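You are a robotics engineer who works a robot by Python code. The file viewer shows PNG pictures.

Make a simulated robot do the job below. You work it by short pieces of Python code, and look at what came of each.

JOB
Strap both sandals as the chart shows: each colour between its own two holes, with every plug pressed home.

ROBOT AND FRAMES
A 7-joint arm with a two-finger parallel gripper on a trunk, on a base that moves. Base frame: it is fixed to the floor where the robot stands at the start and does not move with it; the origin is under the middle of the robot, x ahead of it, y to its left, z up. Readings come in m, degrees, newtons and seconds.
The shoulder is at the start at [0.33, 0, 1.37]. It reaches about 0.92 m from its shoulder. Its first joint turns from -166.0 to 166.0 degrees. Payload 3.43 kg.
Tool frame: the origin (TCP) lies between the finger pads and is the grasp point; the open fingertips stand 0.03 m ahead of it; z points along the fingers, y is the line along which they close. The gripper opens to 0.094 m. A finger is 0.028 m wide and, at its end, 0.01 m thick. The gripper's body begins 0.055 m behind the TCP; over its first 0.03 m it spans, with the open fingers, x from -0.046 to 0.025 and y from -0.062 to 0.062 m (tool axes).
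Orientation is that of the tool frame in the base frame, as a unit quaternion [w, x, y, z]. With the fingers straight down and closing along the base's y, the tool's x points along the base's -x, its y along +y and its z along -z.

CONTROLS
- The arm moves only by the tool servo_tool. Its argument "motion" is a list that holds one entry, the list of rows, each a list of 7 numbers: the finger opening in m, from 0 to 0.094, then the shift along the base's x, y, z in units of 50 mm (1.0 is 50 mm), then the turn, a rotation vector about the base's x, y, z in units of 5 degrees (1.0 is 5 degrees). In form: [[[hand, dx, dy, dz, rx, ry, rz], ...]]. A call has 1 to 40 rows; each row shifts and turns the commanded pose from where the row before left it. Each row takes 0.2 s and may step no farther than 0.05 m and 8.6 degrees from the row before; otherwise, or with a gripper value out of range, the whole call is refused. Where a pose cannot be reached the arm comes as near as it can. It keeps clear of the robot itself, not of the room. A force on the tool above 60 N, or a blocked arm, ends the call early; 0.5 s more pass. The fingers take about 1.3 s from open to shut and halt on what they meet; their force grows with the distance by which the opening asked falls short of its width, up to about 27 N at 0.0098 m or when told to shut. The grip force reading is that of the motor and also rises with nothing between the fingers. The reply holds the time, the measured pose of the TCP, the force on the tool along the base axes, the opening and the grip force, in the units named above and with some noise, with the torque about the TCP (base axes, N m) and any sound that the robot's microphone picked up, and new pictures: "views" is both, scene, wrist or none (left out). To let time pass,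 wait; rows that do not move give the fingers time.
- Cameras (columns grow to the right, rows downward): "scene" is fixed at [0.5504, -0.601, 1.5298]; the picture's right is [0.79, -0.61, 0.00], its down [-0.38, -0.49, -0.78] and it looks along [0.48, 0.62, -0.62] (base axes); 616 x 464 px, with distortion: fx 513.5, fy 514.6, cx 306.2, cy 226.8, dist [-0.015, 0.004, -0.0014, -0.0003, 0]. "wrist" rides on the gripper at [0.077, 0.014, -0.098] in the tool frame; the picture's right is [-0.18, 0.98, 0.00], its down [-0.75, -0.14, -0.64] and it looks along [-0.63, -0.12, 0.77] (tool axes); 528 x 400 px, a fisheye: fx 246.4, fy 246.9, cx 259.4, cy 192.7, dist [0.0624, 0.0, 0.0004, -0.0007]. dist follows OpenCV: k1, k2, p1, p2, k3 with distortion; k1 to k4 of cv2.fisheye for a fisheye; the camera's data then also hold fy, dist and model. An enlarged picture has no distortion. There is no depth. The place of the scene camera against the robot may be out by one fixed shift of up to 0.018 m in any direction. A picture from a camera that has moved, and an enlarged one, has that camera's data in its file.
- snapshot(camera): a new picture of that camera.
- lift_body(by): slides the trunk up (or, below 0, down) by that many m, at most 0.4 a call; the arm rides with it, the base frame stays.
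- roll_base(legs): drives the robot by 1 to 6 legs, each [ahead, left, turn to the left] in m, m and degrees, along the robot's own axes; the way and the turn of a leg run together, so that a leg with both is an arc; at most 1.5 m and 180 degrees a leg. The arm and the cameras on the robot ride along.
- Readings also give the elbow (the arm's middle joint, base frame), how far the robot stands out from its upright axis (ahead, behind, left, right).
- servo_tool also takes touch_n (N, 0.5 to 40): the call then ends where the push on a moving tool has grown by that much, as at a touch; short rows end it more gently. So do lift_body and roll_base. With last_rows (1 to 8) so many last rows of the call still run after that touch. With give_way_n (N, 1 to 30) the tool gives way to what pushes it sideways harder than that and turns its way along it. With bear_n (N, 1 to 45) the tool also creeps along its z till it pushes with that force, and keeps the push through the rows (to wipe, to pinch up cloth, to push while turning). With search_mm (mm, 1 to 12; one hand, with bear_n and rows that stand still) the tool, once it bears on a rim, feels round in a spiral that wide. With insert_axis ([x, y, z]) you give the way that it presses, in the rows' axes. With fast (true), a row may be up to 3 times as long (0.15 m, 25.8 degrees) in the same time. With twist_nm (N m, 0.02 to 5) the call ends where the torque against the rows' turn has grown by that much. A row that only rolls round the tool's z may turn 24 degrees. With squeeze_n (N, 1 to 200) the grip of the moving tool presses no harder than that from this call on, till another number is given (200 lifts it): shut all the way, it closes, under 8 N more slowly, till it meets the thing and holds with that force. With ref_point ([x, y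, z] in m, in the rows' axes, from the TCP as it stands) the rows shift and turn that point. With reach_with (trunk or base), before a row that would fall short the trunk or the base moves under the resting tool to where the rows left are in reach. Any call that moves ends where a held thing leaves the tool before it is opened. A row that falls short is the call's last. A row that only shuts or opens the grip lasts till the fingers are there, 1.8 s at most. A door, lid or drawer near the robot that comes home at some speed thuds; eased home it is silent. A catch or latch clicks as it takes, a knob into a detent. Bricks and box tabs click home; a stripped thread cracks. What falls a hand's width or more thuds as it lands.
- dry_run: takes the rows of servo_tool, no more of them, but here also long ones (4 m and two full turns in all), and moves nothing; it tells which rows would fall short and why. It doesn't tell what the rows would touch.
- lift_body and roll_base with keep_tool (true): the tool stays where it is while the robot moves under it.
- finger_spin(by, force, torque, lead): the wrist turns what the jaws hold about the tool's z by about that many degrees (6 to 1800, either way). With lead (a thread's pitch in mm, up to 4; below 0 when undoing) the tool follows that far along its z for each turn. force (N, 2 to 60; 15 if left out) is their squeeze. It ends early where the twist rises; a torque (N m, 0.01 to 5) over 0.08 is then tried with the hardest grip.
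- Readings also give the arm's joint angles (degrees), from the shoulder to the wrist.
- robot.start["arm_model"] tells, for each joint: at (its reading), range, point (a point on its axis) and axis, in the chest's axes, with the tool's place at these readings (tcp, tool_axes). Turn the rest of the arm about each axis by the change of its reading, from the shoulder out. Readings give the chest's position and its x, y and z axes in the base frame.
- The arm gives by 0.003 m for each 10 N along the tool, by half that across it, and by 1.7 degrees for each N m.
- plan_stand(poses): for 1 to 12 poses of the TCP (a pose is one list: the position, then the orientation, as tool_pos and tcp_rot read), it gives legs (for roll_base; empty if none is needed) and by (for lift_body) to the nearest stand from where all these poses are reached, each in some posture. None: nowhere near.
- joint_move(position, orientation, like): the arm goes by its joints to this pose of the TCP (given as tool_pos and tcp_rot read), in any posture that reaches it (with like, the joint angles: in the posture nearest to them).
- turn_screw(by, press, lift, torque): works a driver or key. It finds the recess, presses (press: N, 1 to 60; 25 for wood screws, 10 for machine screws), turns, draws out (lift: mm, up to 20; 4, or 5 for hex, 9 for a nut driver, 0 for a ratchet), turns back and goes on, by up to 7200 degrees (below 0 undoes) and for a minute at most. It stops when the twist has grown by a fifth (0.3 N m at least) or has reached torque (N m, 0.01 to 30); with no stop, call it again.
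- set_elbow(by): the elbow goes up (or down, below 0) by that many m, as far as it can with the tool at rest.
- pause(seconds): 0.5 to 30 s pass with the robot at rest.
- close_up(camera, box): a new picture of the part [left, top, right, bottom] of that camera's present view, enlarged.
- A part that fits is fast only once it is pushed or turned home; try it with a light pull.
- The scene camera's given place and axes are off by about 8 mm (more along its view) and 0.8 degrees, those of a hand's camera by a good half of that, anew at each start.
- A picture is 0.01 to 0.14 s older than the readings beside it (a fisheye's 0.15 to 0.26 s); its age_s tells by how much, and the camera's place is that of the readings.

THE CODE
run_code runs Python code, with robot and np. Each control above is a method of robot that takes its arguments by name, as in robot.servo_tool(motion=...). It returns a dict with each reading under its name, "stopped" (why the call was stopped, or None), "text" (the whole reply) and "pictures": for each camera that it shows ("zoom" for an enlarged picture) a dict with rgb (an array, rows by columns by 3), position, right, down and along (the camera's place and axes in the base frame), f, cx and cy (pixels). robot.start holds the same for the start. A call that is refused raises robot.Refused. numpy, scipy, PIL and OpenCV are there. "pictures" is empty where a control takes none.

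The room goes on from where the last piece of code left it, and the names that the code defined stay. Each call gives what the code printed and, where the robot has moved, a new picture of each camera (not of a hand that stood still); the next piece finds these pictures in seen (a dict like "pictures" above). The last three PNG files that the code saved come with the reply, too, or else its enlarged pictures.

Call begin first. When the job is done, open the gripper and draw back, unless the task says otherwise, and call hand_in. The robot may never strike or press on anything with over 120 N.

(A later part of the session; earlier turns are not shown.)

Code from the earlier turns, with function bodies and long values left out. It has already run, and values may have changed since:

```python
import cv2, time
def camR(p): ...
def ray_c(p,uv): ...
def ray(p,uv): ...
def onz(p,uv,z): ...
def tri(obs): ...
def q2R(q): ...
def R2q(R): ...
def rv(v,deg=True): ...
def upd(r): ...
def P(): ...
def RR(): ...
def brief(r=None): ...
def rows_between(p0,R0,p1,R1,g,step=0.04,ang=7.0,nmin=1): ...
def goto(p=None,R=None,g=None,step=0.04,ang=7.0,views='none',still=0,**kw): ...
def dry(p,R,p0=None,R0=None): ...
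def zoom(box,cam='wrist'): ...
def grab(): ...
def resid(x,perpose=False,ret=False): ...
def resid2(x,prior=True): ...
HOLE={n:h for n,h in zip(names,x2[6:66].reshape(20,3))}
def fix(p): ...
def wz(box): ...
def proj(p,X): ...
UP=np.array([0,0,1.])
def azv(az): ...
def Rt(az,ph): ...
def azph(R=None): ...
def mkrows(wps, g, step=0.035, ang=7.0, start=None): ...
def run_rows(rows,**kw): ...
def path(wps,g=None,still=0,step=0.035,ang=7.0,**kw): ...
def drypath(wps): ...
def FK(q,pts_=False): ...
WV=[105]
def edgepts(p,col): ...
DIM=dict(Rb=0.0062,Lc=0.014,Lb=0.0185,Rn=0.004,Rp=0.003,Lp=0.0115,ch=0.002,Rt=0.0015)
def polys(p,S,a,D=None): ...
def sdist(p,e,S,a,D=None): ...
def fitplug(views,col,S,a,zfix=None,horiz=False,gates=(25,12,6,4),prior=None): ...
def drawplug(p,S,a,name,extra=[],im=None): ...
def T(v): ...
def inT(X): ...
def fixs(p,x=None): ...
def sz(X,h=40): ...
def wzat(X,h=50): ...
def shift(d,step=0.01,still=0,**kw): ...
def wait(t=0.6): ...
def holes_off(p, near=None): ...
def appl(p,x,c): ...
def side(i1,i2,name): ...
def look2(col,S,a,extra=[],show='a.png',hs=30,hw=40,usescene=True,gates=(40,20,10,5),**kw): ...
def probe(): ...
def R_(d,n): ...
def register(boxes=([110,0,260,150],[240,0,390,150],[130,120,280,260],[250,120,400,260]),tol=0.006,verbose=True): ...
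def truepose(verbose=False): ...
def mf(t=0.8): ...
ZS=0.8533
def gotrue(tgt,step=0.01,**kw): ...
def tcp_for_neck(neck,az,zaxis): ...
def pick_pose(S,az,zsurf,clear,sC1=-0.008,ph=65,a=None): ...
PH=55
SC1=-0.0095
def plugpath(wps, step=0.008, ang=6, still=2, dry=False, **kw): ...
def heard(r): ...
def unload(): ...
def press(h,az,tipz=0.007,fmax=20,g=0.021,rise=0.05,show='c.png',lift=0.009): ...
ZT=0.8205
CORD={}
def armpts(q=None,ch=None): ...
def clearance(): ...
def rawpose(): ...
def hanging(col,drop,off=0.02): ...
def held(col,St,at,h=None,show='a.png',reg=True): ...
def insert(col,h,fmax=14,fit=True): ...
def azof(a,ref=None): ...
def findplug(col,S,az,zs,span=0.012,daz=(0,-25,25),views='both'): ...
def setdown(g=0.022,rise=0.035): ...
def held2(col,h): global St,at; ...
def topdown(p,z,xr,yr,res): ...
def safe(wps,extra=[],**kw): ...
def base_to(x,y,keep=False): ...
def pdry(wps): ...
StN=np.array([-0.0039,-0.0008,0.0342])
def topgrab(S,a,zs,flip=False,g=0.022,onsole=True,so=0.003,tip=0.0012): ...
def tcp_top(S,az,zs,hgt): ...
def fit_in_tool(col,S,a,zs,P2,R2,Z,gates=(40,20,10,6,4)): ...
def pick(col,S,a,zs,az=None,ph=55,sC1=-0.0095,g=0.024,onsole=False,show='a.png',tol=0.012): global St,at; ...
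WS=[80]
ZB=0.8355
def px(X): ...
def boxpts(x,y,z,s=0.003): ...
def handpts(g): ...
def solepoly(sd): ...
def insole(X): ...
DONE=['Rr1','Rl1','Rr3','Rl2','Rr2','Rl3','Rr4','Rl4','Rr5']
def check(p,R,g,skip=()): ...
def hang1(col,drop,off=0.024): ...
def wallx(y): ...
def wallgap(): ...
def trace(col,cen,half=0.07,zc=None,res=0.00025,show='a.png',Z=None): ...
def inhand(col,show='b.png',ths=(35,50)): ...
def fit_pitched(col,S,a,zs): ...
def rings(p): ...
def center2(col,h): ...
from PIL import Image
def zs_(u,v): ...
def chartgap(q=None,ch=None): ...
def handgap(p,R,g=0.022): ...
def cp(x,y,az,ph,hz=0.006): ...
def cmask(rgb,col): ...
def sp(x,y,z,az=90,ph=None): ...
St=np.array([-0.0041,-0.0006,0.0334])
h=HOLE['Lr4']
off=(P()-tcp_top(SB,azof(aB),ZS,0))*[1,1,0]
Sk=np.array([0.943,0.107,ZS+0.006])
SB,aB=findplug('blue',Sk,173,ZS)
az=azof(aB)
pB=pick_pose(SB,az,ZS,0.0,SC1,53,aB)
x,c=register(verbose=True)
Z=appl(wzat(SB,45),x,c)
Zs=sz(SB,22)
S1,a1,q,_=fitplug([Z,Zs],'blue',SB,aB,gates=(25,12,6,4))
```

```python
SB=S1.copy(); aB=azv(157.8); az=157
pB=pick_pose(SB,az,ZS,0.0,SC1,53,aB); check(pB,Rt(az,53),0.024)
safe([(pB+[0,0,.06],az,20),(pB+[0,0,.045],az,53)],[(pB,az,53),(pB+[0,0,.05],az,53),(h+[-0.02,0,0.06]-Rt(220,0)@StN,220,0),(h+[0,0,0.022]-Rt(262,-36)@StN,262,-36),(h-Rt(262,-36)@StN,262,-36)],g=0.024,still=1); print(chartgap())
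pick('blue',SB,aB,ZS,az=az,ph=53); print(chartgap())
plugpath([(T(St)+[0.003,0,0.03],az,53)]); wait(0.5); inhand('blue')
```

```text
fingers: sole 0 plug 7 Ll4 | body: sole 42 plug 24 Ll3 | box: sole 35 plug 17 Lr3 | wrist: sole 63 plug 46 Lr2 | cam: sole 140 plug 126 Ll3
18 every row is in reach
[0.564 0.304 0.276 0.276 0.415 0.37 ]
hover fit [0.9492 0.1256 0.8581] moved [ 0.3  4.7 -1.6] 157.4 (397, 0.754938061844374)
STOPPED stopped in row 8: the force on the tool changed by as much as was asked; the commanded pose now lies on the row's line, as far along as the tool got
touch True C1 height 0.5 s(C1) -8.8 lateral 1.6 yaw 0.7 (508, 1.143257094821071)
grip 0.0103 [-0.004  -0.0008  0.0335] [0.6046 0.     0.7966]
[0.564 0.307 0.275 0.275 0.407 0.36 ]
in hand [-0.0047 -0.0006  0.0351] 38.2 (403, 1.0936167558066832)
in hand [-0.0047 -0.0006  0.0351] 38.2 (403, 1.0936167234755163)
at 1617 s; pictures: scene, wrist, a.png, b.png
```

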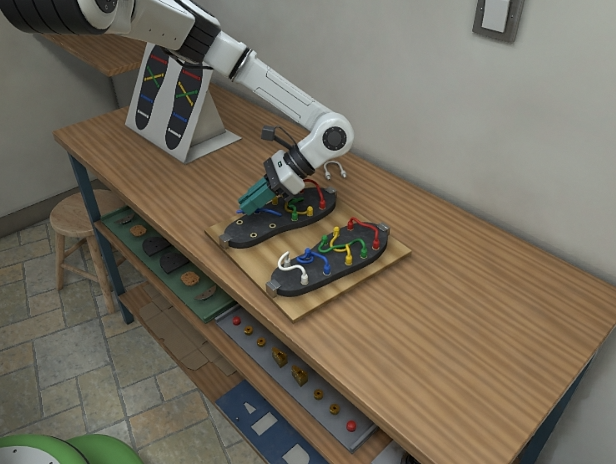

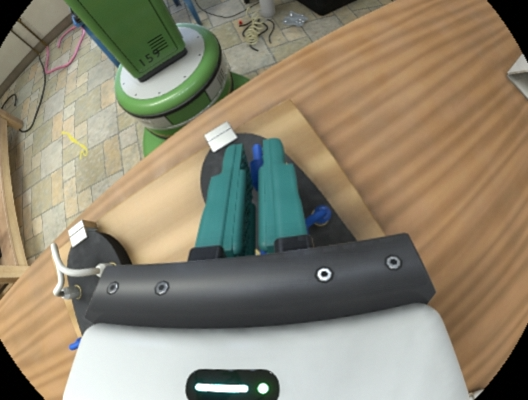

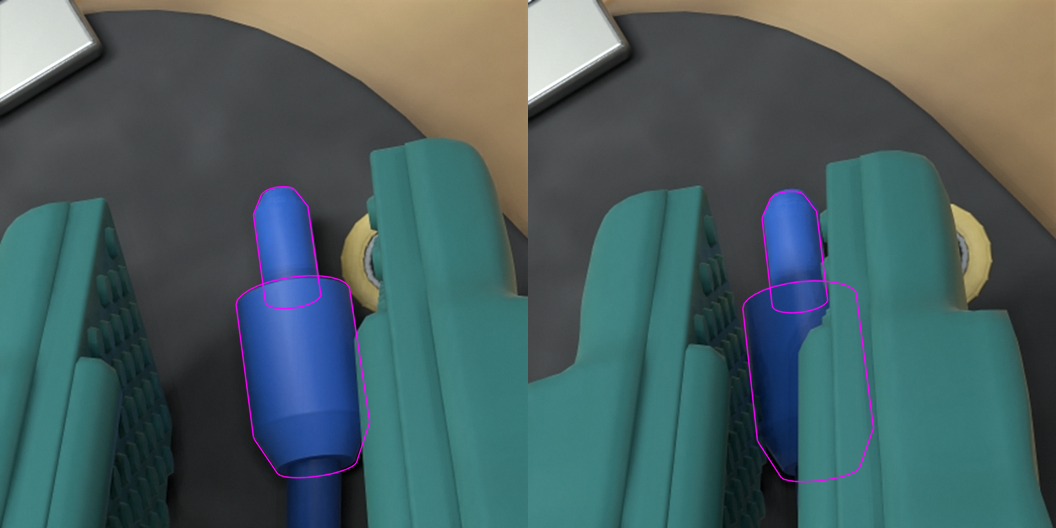

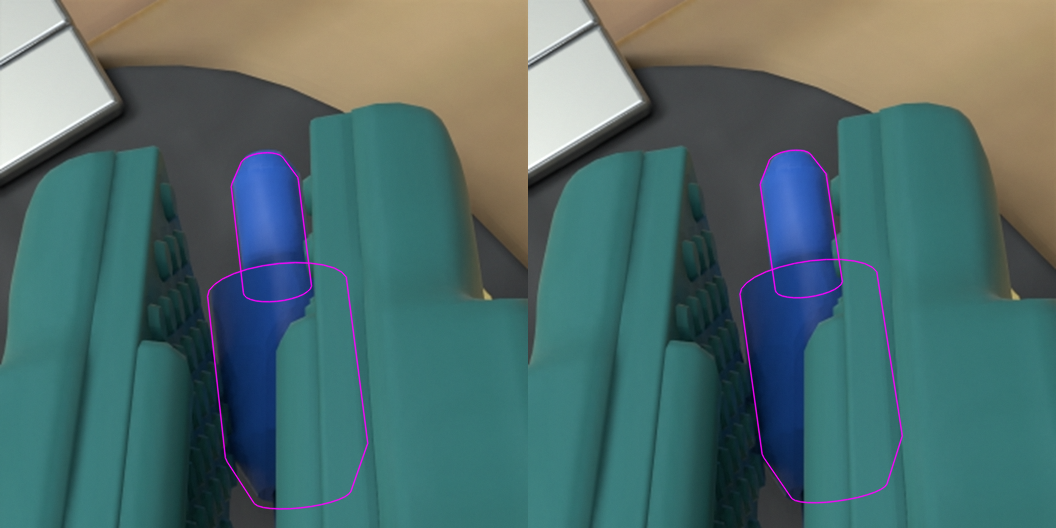

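```python
St=np.array([-0.004,-0.0006,0.0339]); at=np.array([np.sin(np.radians(37)),0,np.cos(np.radians(37))]); phI=-37
w=[sp(0.96,0.112,0.055,175,25),sp(0.975,0.09,0.06,215,-15),sp(0.995,0.078,0.055,255,-37),(h+[0,0,0.04],264,-37),(h+[0,0,0.024],264,-37)]
pdry(w); plugpath(w,step=0.006); wait(0.5); brief(); print(chartgap())
P2,R2,Z=truepose(True); side(drawplug(Z,P2+R2@St,R2@at,None,[h]),sz(h+[0,-0.03,0.02],55)['rgb'],'a.png')
```

```text
14 every row is in reach
t 1624.3 pos [0.9945, 0.0618, 0.9022] q [0.236, -0.634, 0.705, 0.211] F [0.7, -0.3, 0.3] w 0.0102 gf 27.2 J [-45.3, 59.1, 118.1, 110.8, -38.0, -113.7, -159.6] stop None
[0.565 0.312 0.312 0.352 0.507 0.413]
reg ['Ll5', 'Lr4', 'Lr5'] [-0.04 -0.08  0.03  0.86  0.3   1.1 ] rms 0.017
at 1624 s; pictures: scene, wrist, a.png
```

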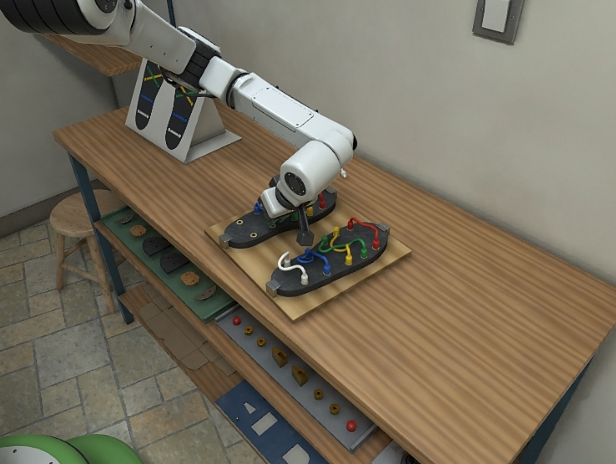

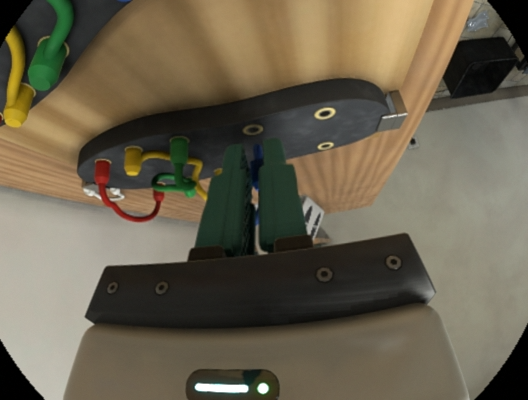

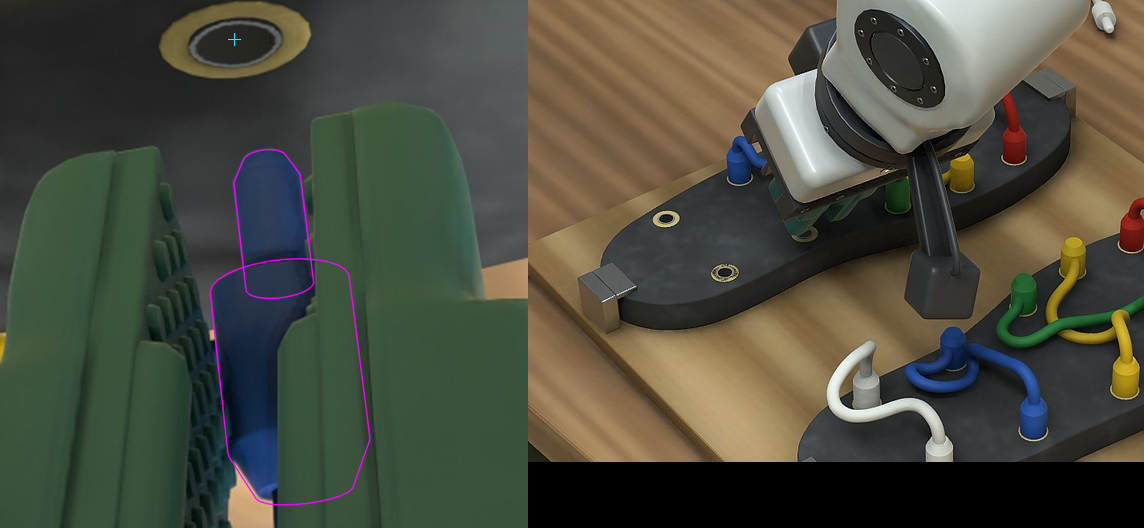

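```python
hd=insert('blue',h,fit=False,fmax=6.5); brief()
press(h,260,tipz=0.011,fmax=16.5,rise=0.07); brief()
```

```text
tip [-1.6 -0.9 12.2] rings 3
tip [ 1.  -0.   3.1] rings 2
tip [-0.1 -0.4  3.9] rings 2
insert (F,depth) [(1.9, 1.7), (3.3, 2.6), (4.8, 5.1), (6.8, 5.5)] [] F [-0.26 -2.89  6.75]
t 1632.4 pos [0.9939, 0.0618, 0.8825] q [0.236, -0.635, 0.705, 0.212] F [-1.1, -2.9, 6.8] w 0.0104 gf 27.4 J [-44.8, 58.1, 119.4, 108.1, -36.8, -111.5, -159.4] stop None
!! heard: snap
press w 0.0105 (F,travel) [(3.7, 0.0), (8.7, 0.6), (11.6, 1.4), (8.9, 3.9), (8.8, 5.5), (14.6, 5.6), (19.4, 5.9)] ['heard: snap'] tips at 4.4
t 1654.1 pos [0.9984, 0.0855, 0.958] q [-0.001, -0.639, 0.769, 0.001] F [0.4, 0.3, 0.1] w 0.0204 gf 0.1 J [-71.8, 68.9, 113.3, 121.0, -59.9, -82.6, -134.8] stop None
at 1654 s; pictures: scene, wrist, a.png, b.png, c.png
```

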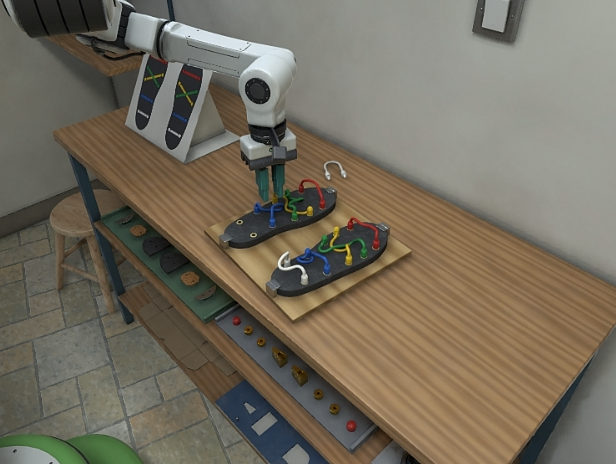

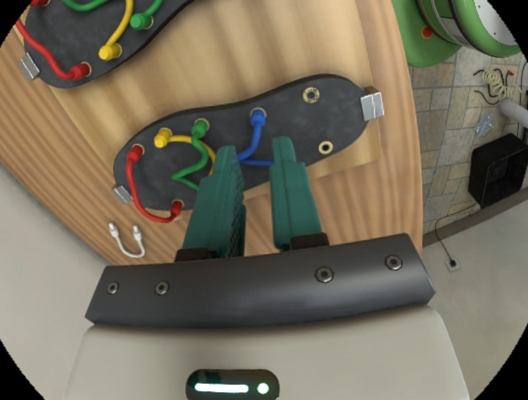

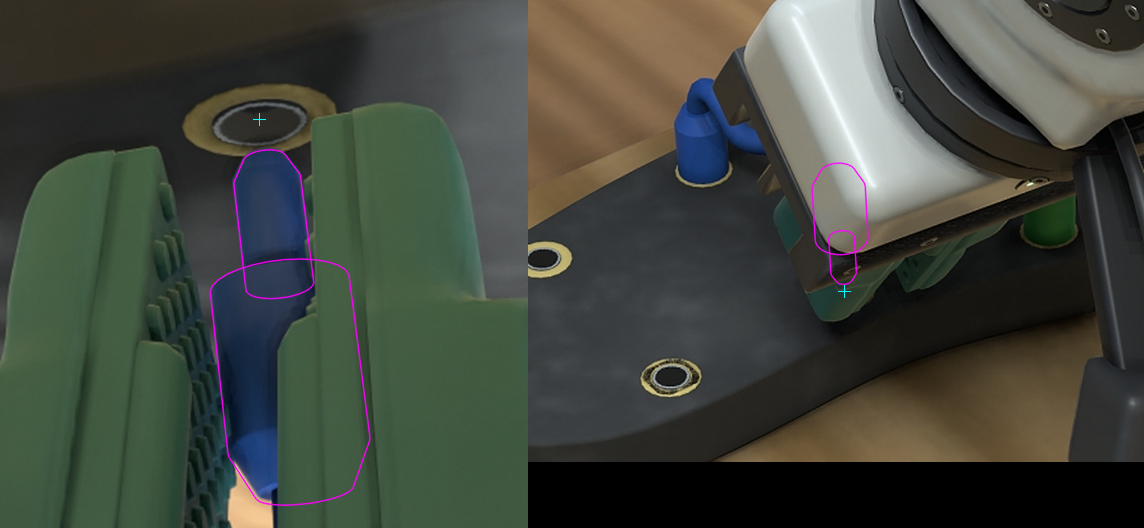

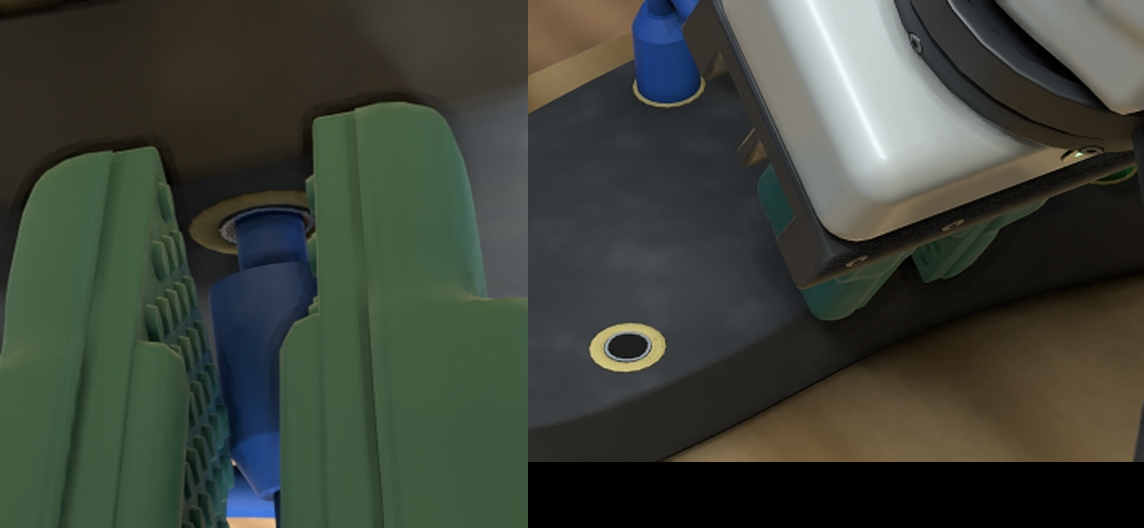

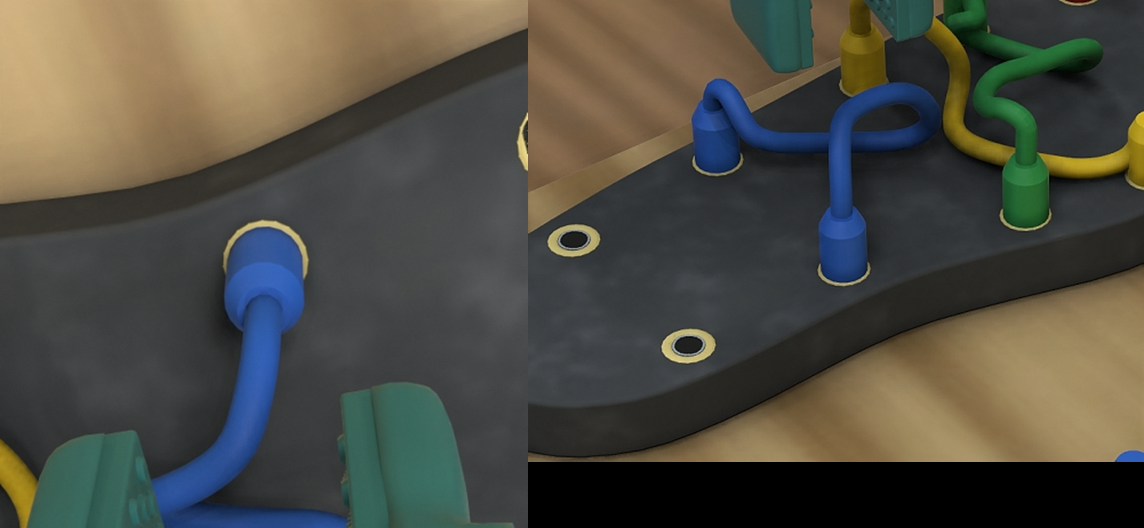

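```python
DONE.append('Lr4')
safe([(P()+[0,0,0.04],260,0),(np.array([1.1,0.1,1.01]),245,0)],still=1,g=0.024)
base_to(0.47,-0.06,keep=True); print(chartgap())
Sw,aw=CORD['W2'][0]
safe([(np.array([1.215,0.17,0.99]),240,0),(np.array([1.23,0.183,0.90]),240,0)],[(np.array([1.232,0.187,0.851]),240,0),(np.array([1.2,0.15,1.05]),200,0),(np.array([1.19,-0.2,1.05]),40,0),(np.array([1.07,-0.28,0.98]),0,0),(np.array([1.17,-0.28,0.851]),0,0)],step=0.02,still=2); wait(0.5); print(chartgap()); wallgap()
Z=wzat(Sw,50); print(WS,WV)
S1,a1,q,_=fitplug([Z],'white',Sw,aw,zfix=ZT+0.006,horiz=True,gates=(40,20,8,4)); print(S1,azof(a1),q)
side(drawplug(Z,S1,a1,None),sz(Sw,30)['rgb'],'a.png')
```

```text
3 every row is in reach
base [0.4676, -0.0611, 0.6] None
t 1659.3 pos [1.1019, 0.1054, 1.0093] q [-0.002, -0.54, 0.841, -0.002] F [-0.7, 0.2, -0.8] w 0.0234 gf 0.0 J [-86.5, 80.1, 109.5, 116.5, -72.3, -77.3, -98.5] stop None
[0.612 0.4   0.33  0.33  0.39  0.378]
26 every row is in reach
[0.597 0.339 0.254 0.252 0.322 0.325]
foremost x 1.289, beyond TCP 0.062, gap to wall 0.071
[80] [70]
[1.2353 0.1894 0.8265] 240.3835312996448 (417, 1.3525732618078812)
at 1663 s; pictures: scene, wrist, a.png
```

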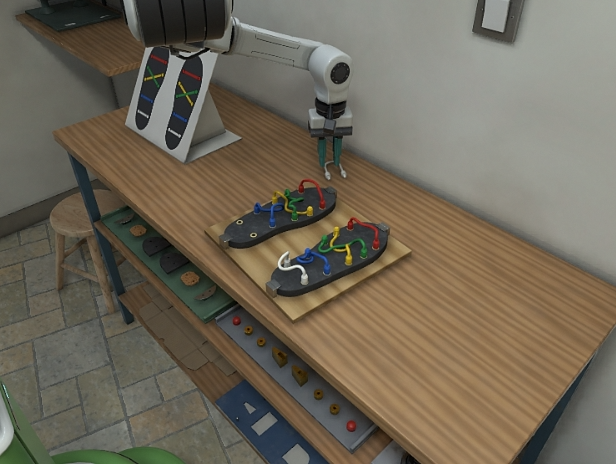

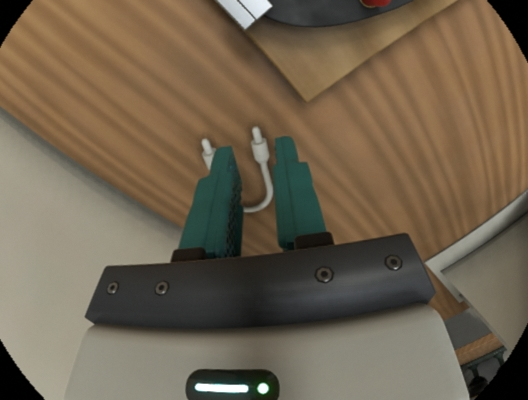

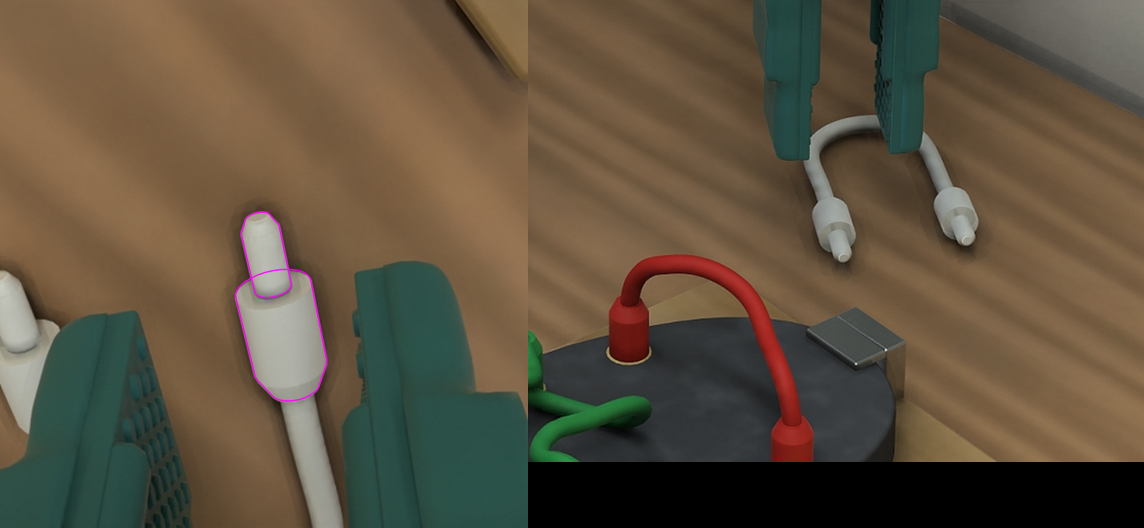

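```python
topgrab(S1,a1,ZT,onsole=False); azb=azph()[0]
path([(P()+[0,0,0.03],azb,0)],step=0.008)
path([(np.array([1.235,0.2,0.96]),azb,0),(np.array([1.21,0.18,1.05]),220,0)],step=0.012,still=2); wait(0.5)
w=[(np.array([1.19,0.05,1.05]),150,0),(np.array([1.17,-0.2,1.05]),40,0),(np.array([1.07,-0.28,1.0]),0,0)]
safe(w,[(tcp_top([1.17,-0.28],0,ZT,0.0),0,0)],step=0.025,still=3); wait(2.0); brief()
Image.fromarray(sz(np.array([1.06,-0.28,0.90]),70)['rgb']).save('b.png')
St=RR().T@(np.array([0,0,-0.025])-azv(0)*0.003)
Sh,ah=hanging('white',0.11,0.035)
```

```text
top grip 0.0108
19 every row is in reach
t 1682.7 pos [1.0691, -0.2789, 0.9966] q [0.0, 1.0, 0.0, 0.002] F [-0.3, 0.5, -1.1] w 0.0105 gf 27.1 J [-18.4, 79.4, 110.3, 114.4, -71.4, -76.6, 80.4] stop None
hang offset [ -36.5    6.3 -129.2] [ 0.1477  0.2331 -0.9612] (248, 1.8012599908185032)
at 1683 s; pictures: scene, wrist, b.png, a.png
```

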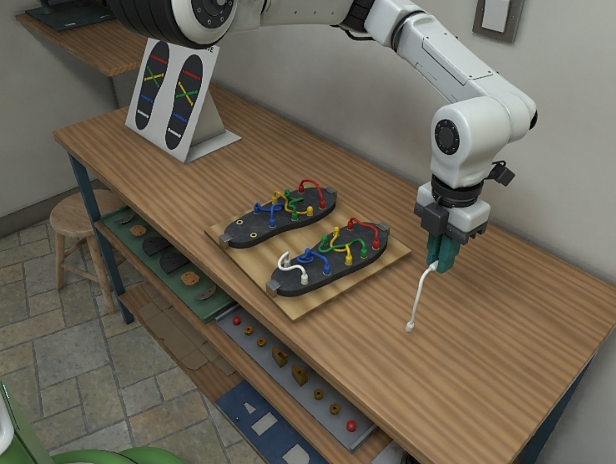

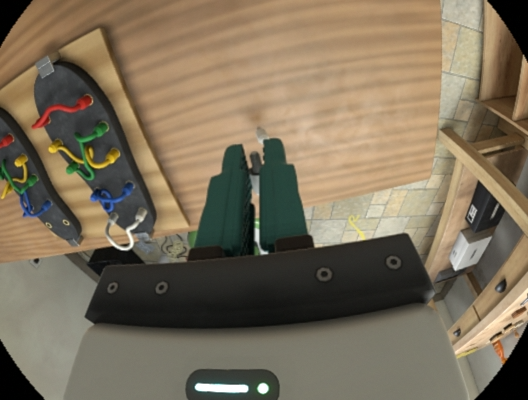

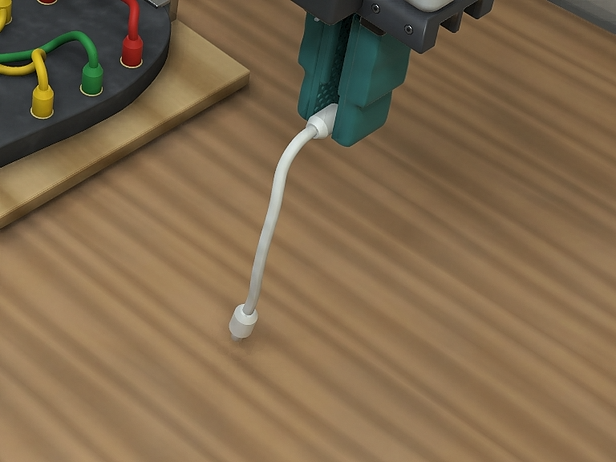

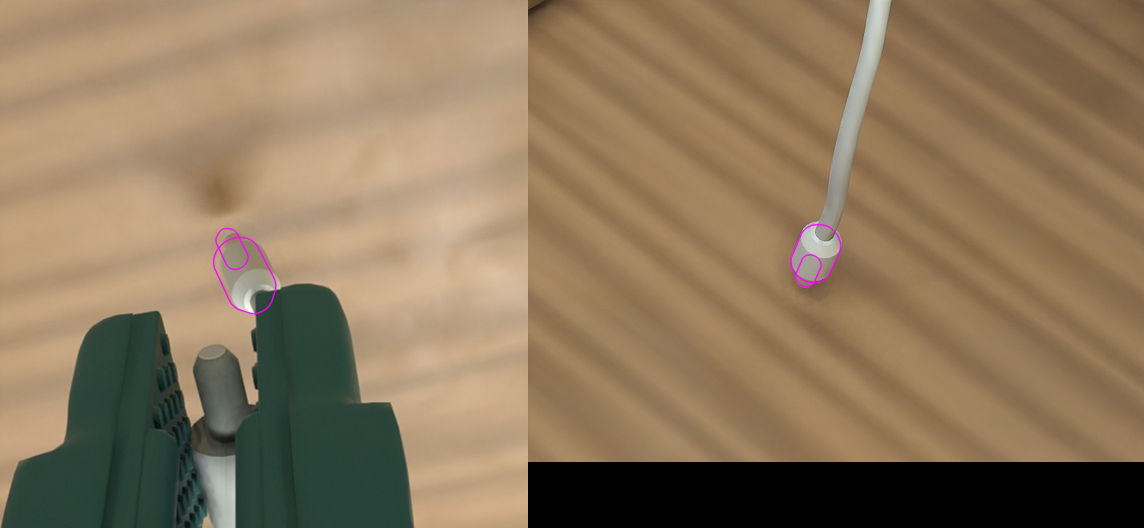

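```python
w=[(tcp_top([x_,-0.28],0,ZT,z_),0,0) for x_,z_ in ((1.075,0.134),(1.10,0.128),(1.125,0.114),(1.15,0.085),(1.17,0.04),(1.18,0.006))]
path(w,step=0.006,still=1); setdown(rise=0.06); wait(1.0)
Z=wzat(np.array([1.18,-0.28,ZT+0.006]),50); Zs=sz(np.array([1.18,-0.28,ZT+0.006]),25)
SW,aW,q,_=fitplug([Z],'white',np.array([1.18,-0.281,ZT+0.006]),azv(0),zfix=ZT+0.006,horiz=True,gates=(50,20,8,4)); print(SW,azof(aW,0),q)
S2,a2,q,_=fitplug([Z,Zs],'white',SW,aW,gates=(30,12,6,4)); print(S2,azof(a2,0),np.degrees(np.arcsin(a2[2])),q)
side(drawplug(Z,S2,a2,None),drawplug(Zs,S2,a2,None),'a.png')
```

```text
STOPPED stopped in row 12: the force on the tool changed by as much as was asked; the commanded pose now lies on the row's line, as far along as the tool got
[ 1.1863 -0.2804  0.8265] -6.102386551913068 (216, 2.199022168035725)
[ 1.1872 -0.2799  0.8235] -1.0049897104044287 -21.813859688046584 (329, 1.9434112659617062)
at 1698 s; pictures: scene, wrist, a.png
```

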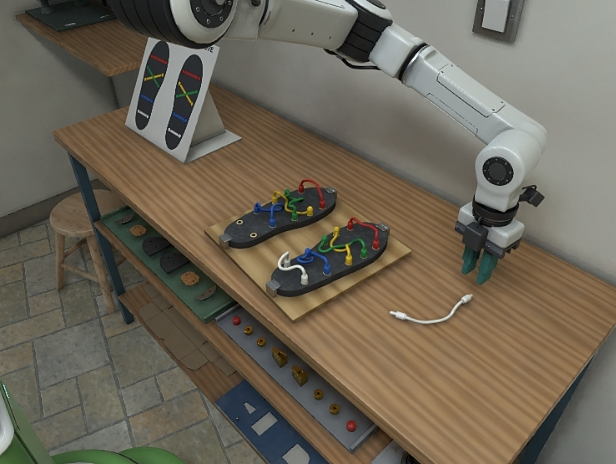

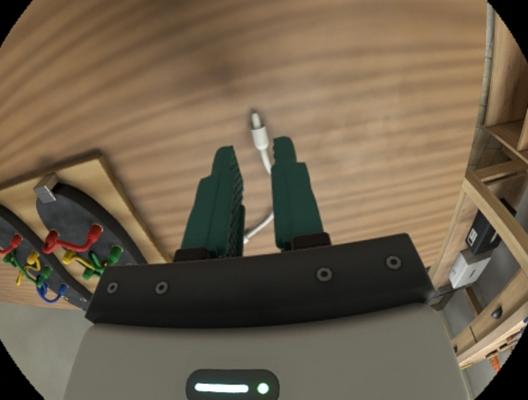

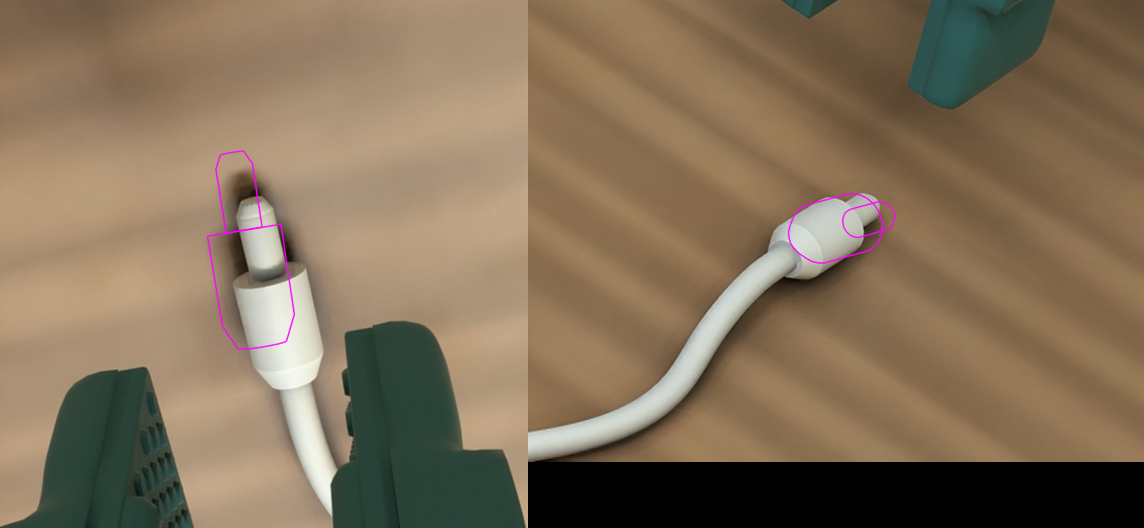

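```python
WS[0]=42; WV[0]=90
S_=onz(Z,np.array([268.,278.]),ZT+0.006)
SW,aW,q,_=fitplug([Z],'white',S_,azv(3),zfix=ZT+0.006,horiz=True,gates=(20,8,4)); print(SW,azof(aW,0),q)
S2,a2,q,_=fitplug([Z,Zs],'white',SW,aW,gates=(30,12,6,4)); print(S2,azof(a2,0),np.degrees(np.arcsin(a2[2])),q)
side(drawplug(Z,S2,a2,None),drawplug(Zs,S2,a2,None),'a.png')
```

```text
[ 1.18   -0.2826  0.8265] 1.5329783646524615 (380, 0.9506478486740763)
[ 1.1808 -0.2829  0.83  ] 3.8078860017162364 -23.862875034925754 (514, 1.537587221487264)
at 1698 s; pictures: a.png
```

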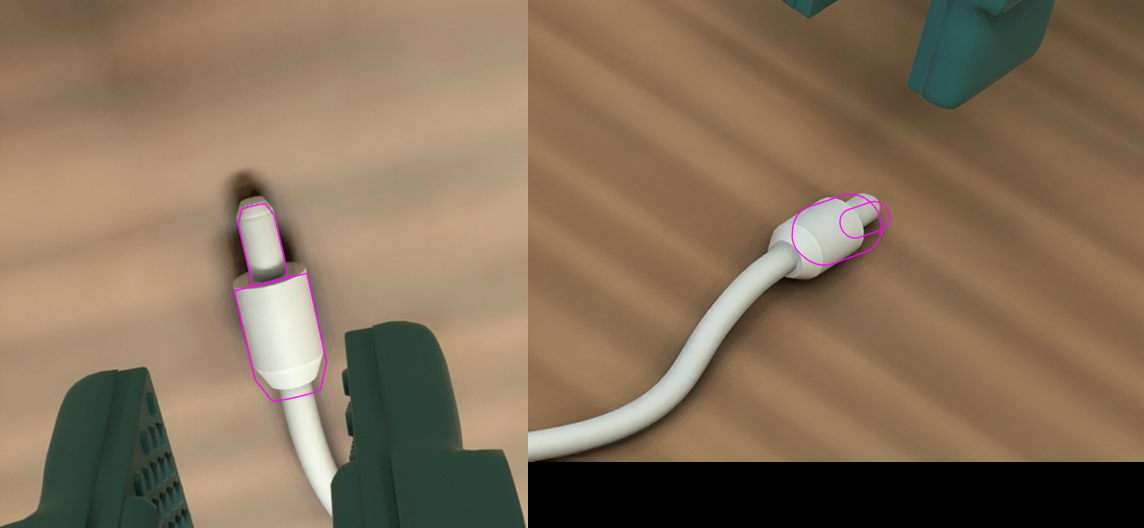

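```python
path([(P()+[-0.02,0,0.04],0,0)],still=1,g=0.024)
base_to(0.35,-0.06,keep=True)
azp=3; pB=pick_pose(SW,azp,ZT,0.0,SC1,PH,aW)
safe([(pB+[0,0,.07],azp,35),(pB+[0,0,.045],azp,PH)],[(pB,azp,PH)],g=0.024,still=1); brief()
WS[0]=55; WV[0]=70
pick('white',SW,aW,ZT,az=azp)
plugpath([(T(St)+[0,0,0.03],azp,PH)]); wait(0.5); inhand('white')
```

```text
base [0.3503, -0.0587, 0.6] None
t 1702.5 pos [1.165, -0.2809, 0.9517] q [0.001, 1.0, 0.001, -0.005] F [0.8, 0.5, 0.1] w 0.0236 gf 0.0 J [-13.9, 75.1, 105.1, 70.5, -80.8, -71.3, 120.5] stop None
6 every row is in reach
t 1704.7 pos [1.1542, -0.2856, 0.8948] q [-0.012, 0.885, 0.022, 0.464] F [-0.1, 0.6, 0.1] w 0.0236 gf 0.0 J [-6.7, 70.8, 122.4, 93.5, -11.2, -82.1, 60.1] stop None
hover fit [ 1.1816 -0.2799  0.8253] moved [ 1.6  2.7 -1.2] -8.2 (325, 1.9525755353745884)
STOPPED stopped in row 8: the force on the tool changed by as much as was asked; the commanded pose now lies on the row's line, as far along as the tool got
touch True C1 height -0.7 s(C1) -8.2 lateral 0.6 yaw 1.2 (299, 1.682035824331162)
STOPPED stopped in row 4: the force on the tool changed by as much as was asked; the commanded pose now lies on the row's line, as far along as the tool got
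touch True C1 height 0.1 s(C1) -10.5 lateral -1.0 yaw 0.8 (323, 1.6861347245896998)
grip 0.0108 [-0.0031 -0.0008  0.0352] [0.5755 0.     0.8178]
in hand [-0.0062 -0.001   0.0369] 28.8 (290, 2.149331143348715)
in hand [0.0003 0.001  0.0261] 100.5 (259, 2.8142069343338303)
at 1719 s; pictures: scene, wrist, a.png, b.png
```

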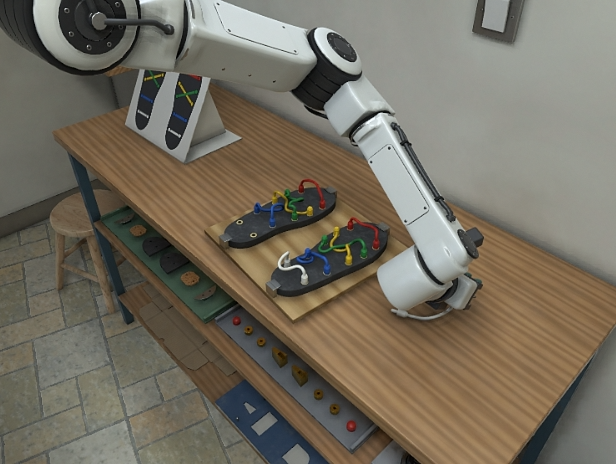

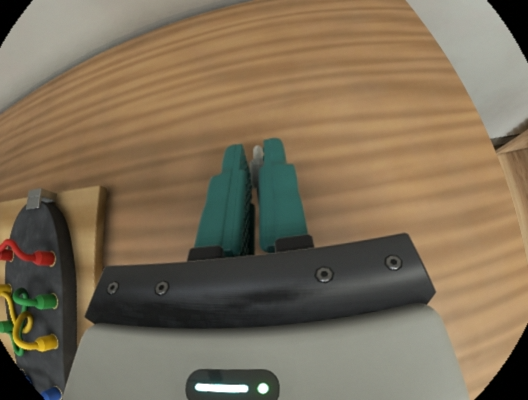

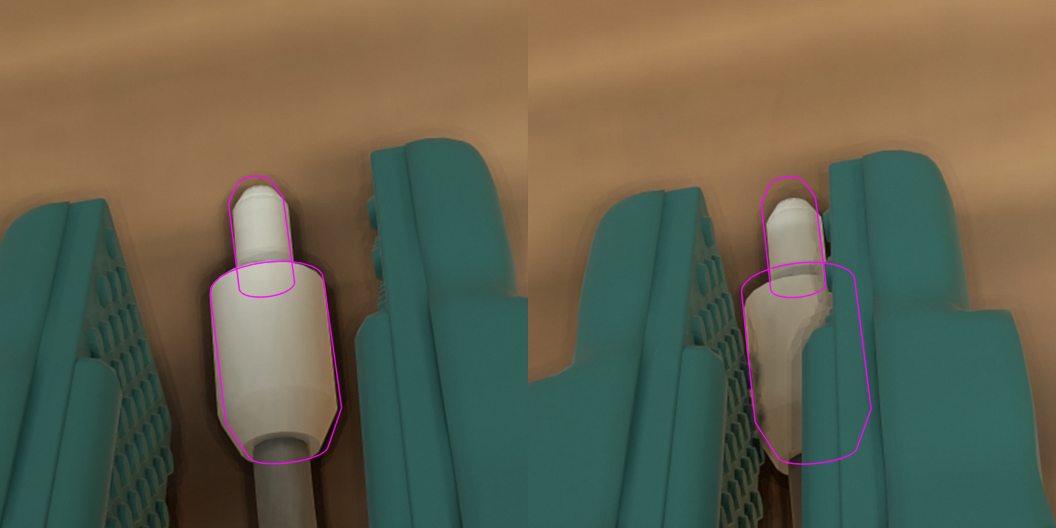

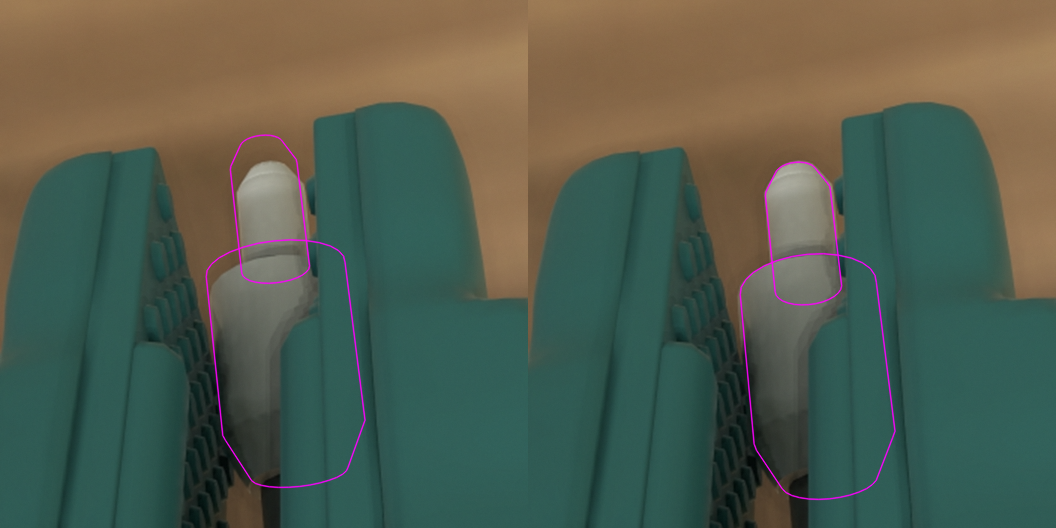

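```python
St=np.array([-0.0048,-0.001,0.0345]); at=np.array([np.sin(np.radians(29)),0,np.cos(np.radians(29))]); phI=-29; h=HOLE['Ll5']
for x_ in (0.93,0.94,0.95,0.96,0.97):
    ys=np.arange(-0.05,0.1,0.001); ins=insole(np.c_[np.full(len(ys),x_),ys,ys*0]); print(x_,ys[~ins].min().round(3),ys[~ins].max().round(3))
w=[(np.array([1.14,-0.28,ZT+0.11]),5,40),(np.array([1.08,-0.26,ZT+0.22]),20,10),(np.array([1.0,-0.08,ZS+0.2]),60,-15),(np.array([0.952,0.04,ZS+0.19]),90,phI),(np.array([0.952,0.04,ZS+0.135]),90,phI)]
pdry(w+[(h+[0,0,0.02],90,phI),(h,90,phI)]); plugpath(w,step=0.016); wait(2.0); print(chartgap()); brief()
WS[0]=45; WV[0]=90
Sh,ah=hanging('white',0.095,0.024); print('tip',Sh+ah*DIM['Lp']-[0,0,ZB])
```

```text
0.93 -0.025 0.077
0.94 -0.022 0.074
0.95 -0.02 0.071
0.96 -0.019 0.071
0.97 -0.019 0.072
16 every row is in reach
[0.694 0.519 0.429 0.391 0.392 0.403]
t 1731.9 pos [0.9529, 0.0612, 1.0156] q [0.178, 0.684, 0.685, -0.177] F [-0.4, -0.1, -0.7] w 0.0108 gf 26.5 J [-102.2, 64.0, 106.5, 113.9, -87.9, -79.6, 77.7] stop None
hang offset [ -4.4 -35.6 -80.4] [ 0.1171  0.1465 -0.9823] (255, 1.9195984810071218)
tip [0.949  0.0064 0.0605]
at 1732 s; pictures: scene, wrist, a.png
```

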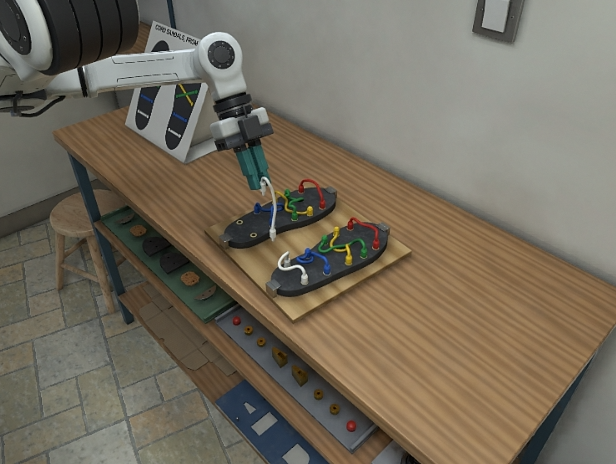

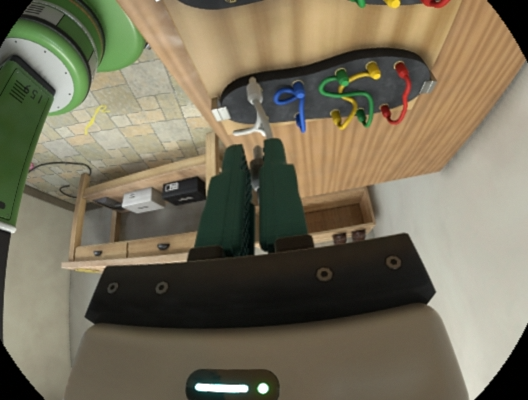

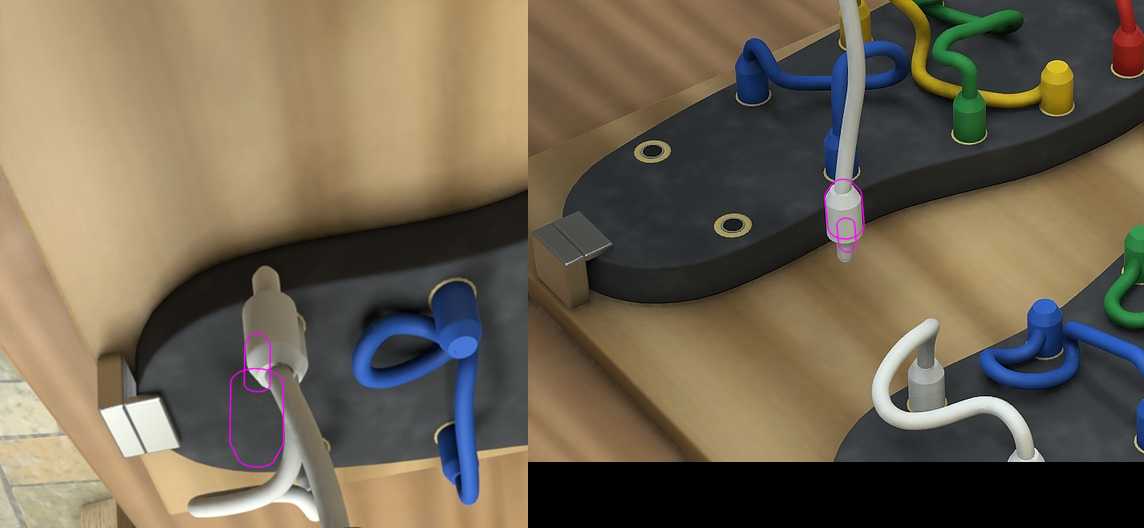

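```python
g_=T(St)-UP*0.095-azv(90)*0.024; Zs=sz(g_,40); Z=wzat(g_,55)
o1,d1=ray(Z,np.array([265.,268.])); o2,d2=ray(Zs,np.array([317.,260.])); d1=d1[0]; d2=d2[0]
tt=np.linalg.lstsq(np.c_[d1,-d2],o2-o1,rcond=None)[0]; tip=(o1+tt[0]*d1+o2+tt[1]*d2)/2; print(tip,np.linalg.norm(o1+tt[0]*d1-o2-tt[1]*d2),tip-T(St),tip[2]-ZB)
```

```text
[0.9529 0.0137 0.8838] 0.0006925169007355736 [ 0.0009 -0.0265 -0.104 ] 0.04825880009384231
at 1732 s; pictures: 4578_zoom.png, 4579_zoom.png
```

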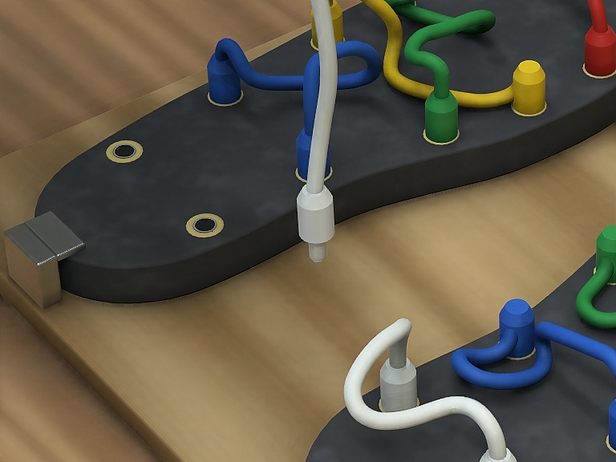

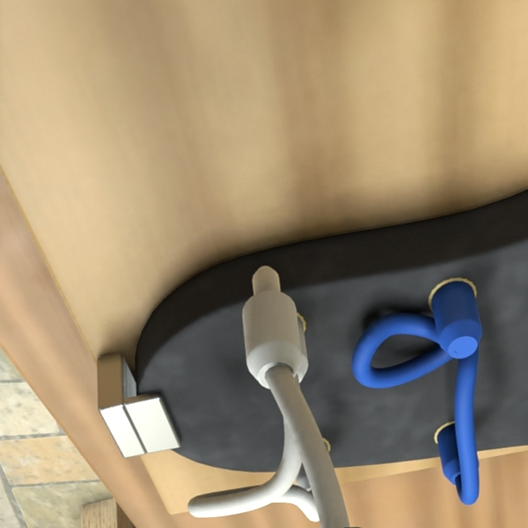

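```python
plugpath([sp(0.935,0.034,0.105)],step=0.005); plugpath([sp(0.935,0.034,0.094)],step=0.003); wait(1.5)
plugpath([sp(0.935,0.038,0.0868),sp(0.937,0.057,0.082),sp(0.941,0.08,0.072),sp(0.945,0.105,0.055),sp(0.949,0.125,0.036),(h+[0,0,0.022],90,phI)],step=0.004); wait(0.7); print(chartgap())
Image.fromarray(sz(np.array([0.95,0.08,ZS]),50)['rgb']).save('b.png')
WS[0]=60; WV[0]=100
s2,a2,q=held2('white',h)
```

```text
[0.693 0.522 0.414 0.272 0.272 0.283]
reg ['Ll5'] [ 0.   -0.    0.    1.65  0.05 -0.15] rms 0.02
reg ['Ll5'] [ 0.   -0.    0.    1.62  0.05 -0.14] rms 0.022
St [-0.0048 -0.001   0.0345] -> [-0.0032 -0.0004  0.0332] at [0.4848 0.     0.8746] -> [0.5536 0.017  0.8326] (291, 1.9847465844176022) tip [2.7 0.4 8.4] [ 0.0206  0.0833 -0.9963]
at 1745 s; pictures: scene, wrist, b.png, a.png
```

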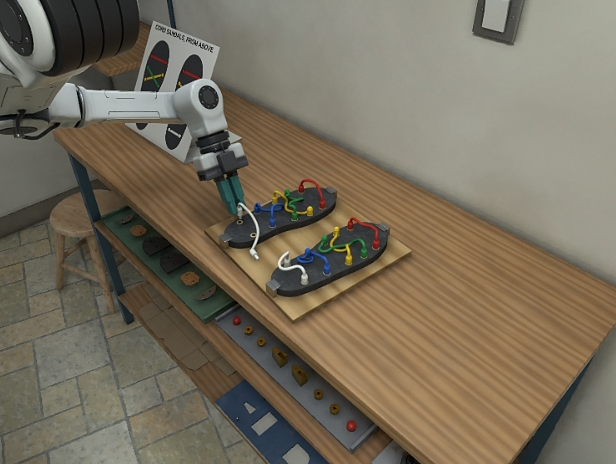

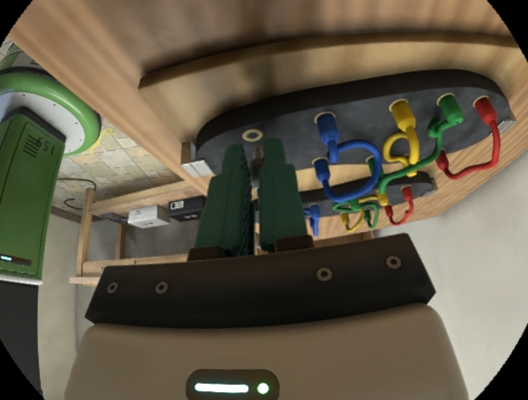

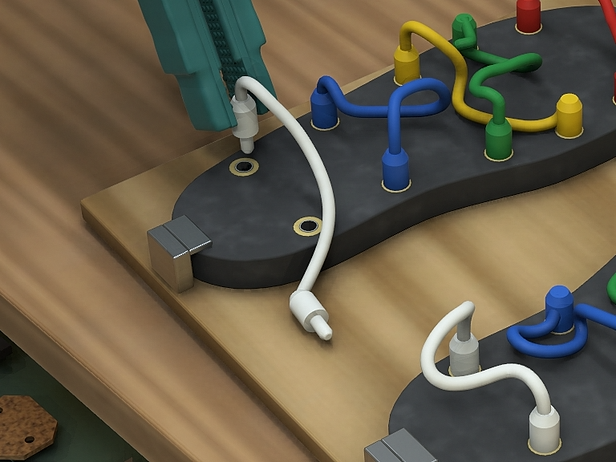

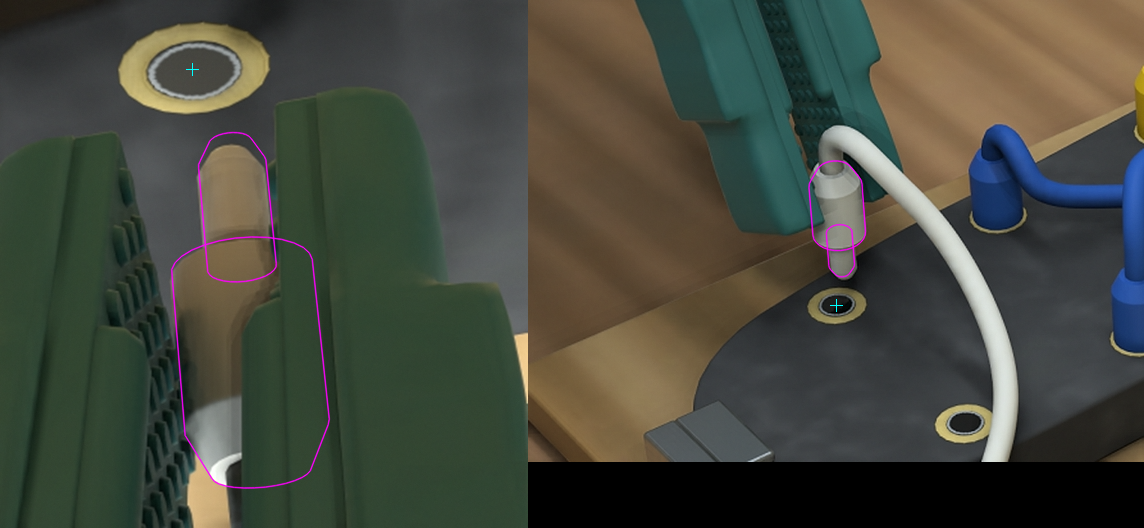

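```python
Z=wz([222,125,292,195]); hsv=cv2.cvtColor(cv2.GaussianBlur(Z['rgb'],(0,0),1.0),cv2.COLOR_RGB2HSV)
for nm,(u,v) in dict(pin=(265,210),body=(240,320),body2=(225,380),sole=(230,140),sole2=(300,130),fing=(130,250)).items(): print(nm,hsv[v,u])
cmask1=cmask; BROWN=[False]
def cmask(rgb,col):
    if col=='white' and BROWN[0] and rgb.shape[1]==528:
        h_,s_,v_=[c.astype(int) for c in cv2.split(cv2.cvtColor(cv2.GaussianBlur(rgb,(0,0),0.8),cv2.COLOR_RGB2HSV))]
        r_,g2,b_=[c.astype(int) for c in cv2.split(cv2.GaussianBlur(rgb,(0,0),0.8))]
        m=((r_-b_>16)&(r_>g2+3))|((v_>115)&(s_<60))
        return cv2.morphologyEx(m.astype(np.uint8),cv2.MORPH_OPEN,np.ones((5,5),np.uint8))
    return cmask1(rgb,col)
BROWN[0]=True
side(Z['rgb'],np.dstack([cmask(Z['rgb'],'white')*255]*3),'b.png')
s2,a2,q=held2('white',h)
```

```text
pin [ 18  92 141]
body [ 20 100  97]
body2 [51 58 31]
sole [100  11  68]
sole2 [90  8 61]
fing [59 76 70]
reg ['Ll5'] [ 0.   -0.    0.    1.65  0.06 -0.16] rms 0.017
reg ['Ll5'] [ 0.   -0.    0.    1.66  0.07 -0.16] rms 0.014
St [-0.0048 -0.001   0.0345] -> [-0.0037 -0.0005  0.033 ] at [0.4848 0.     0.8746] -> [ 0.4771 -0.0103  0.8788] (447, 1.3329672375788952) tip [ 2.3 -0.9  8.7] [-0.0066 -0.006  -1.    ]
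at 1745 s; pictures: b.png, a.png
```

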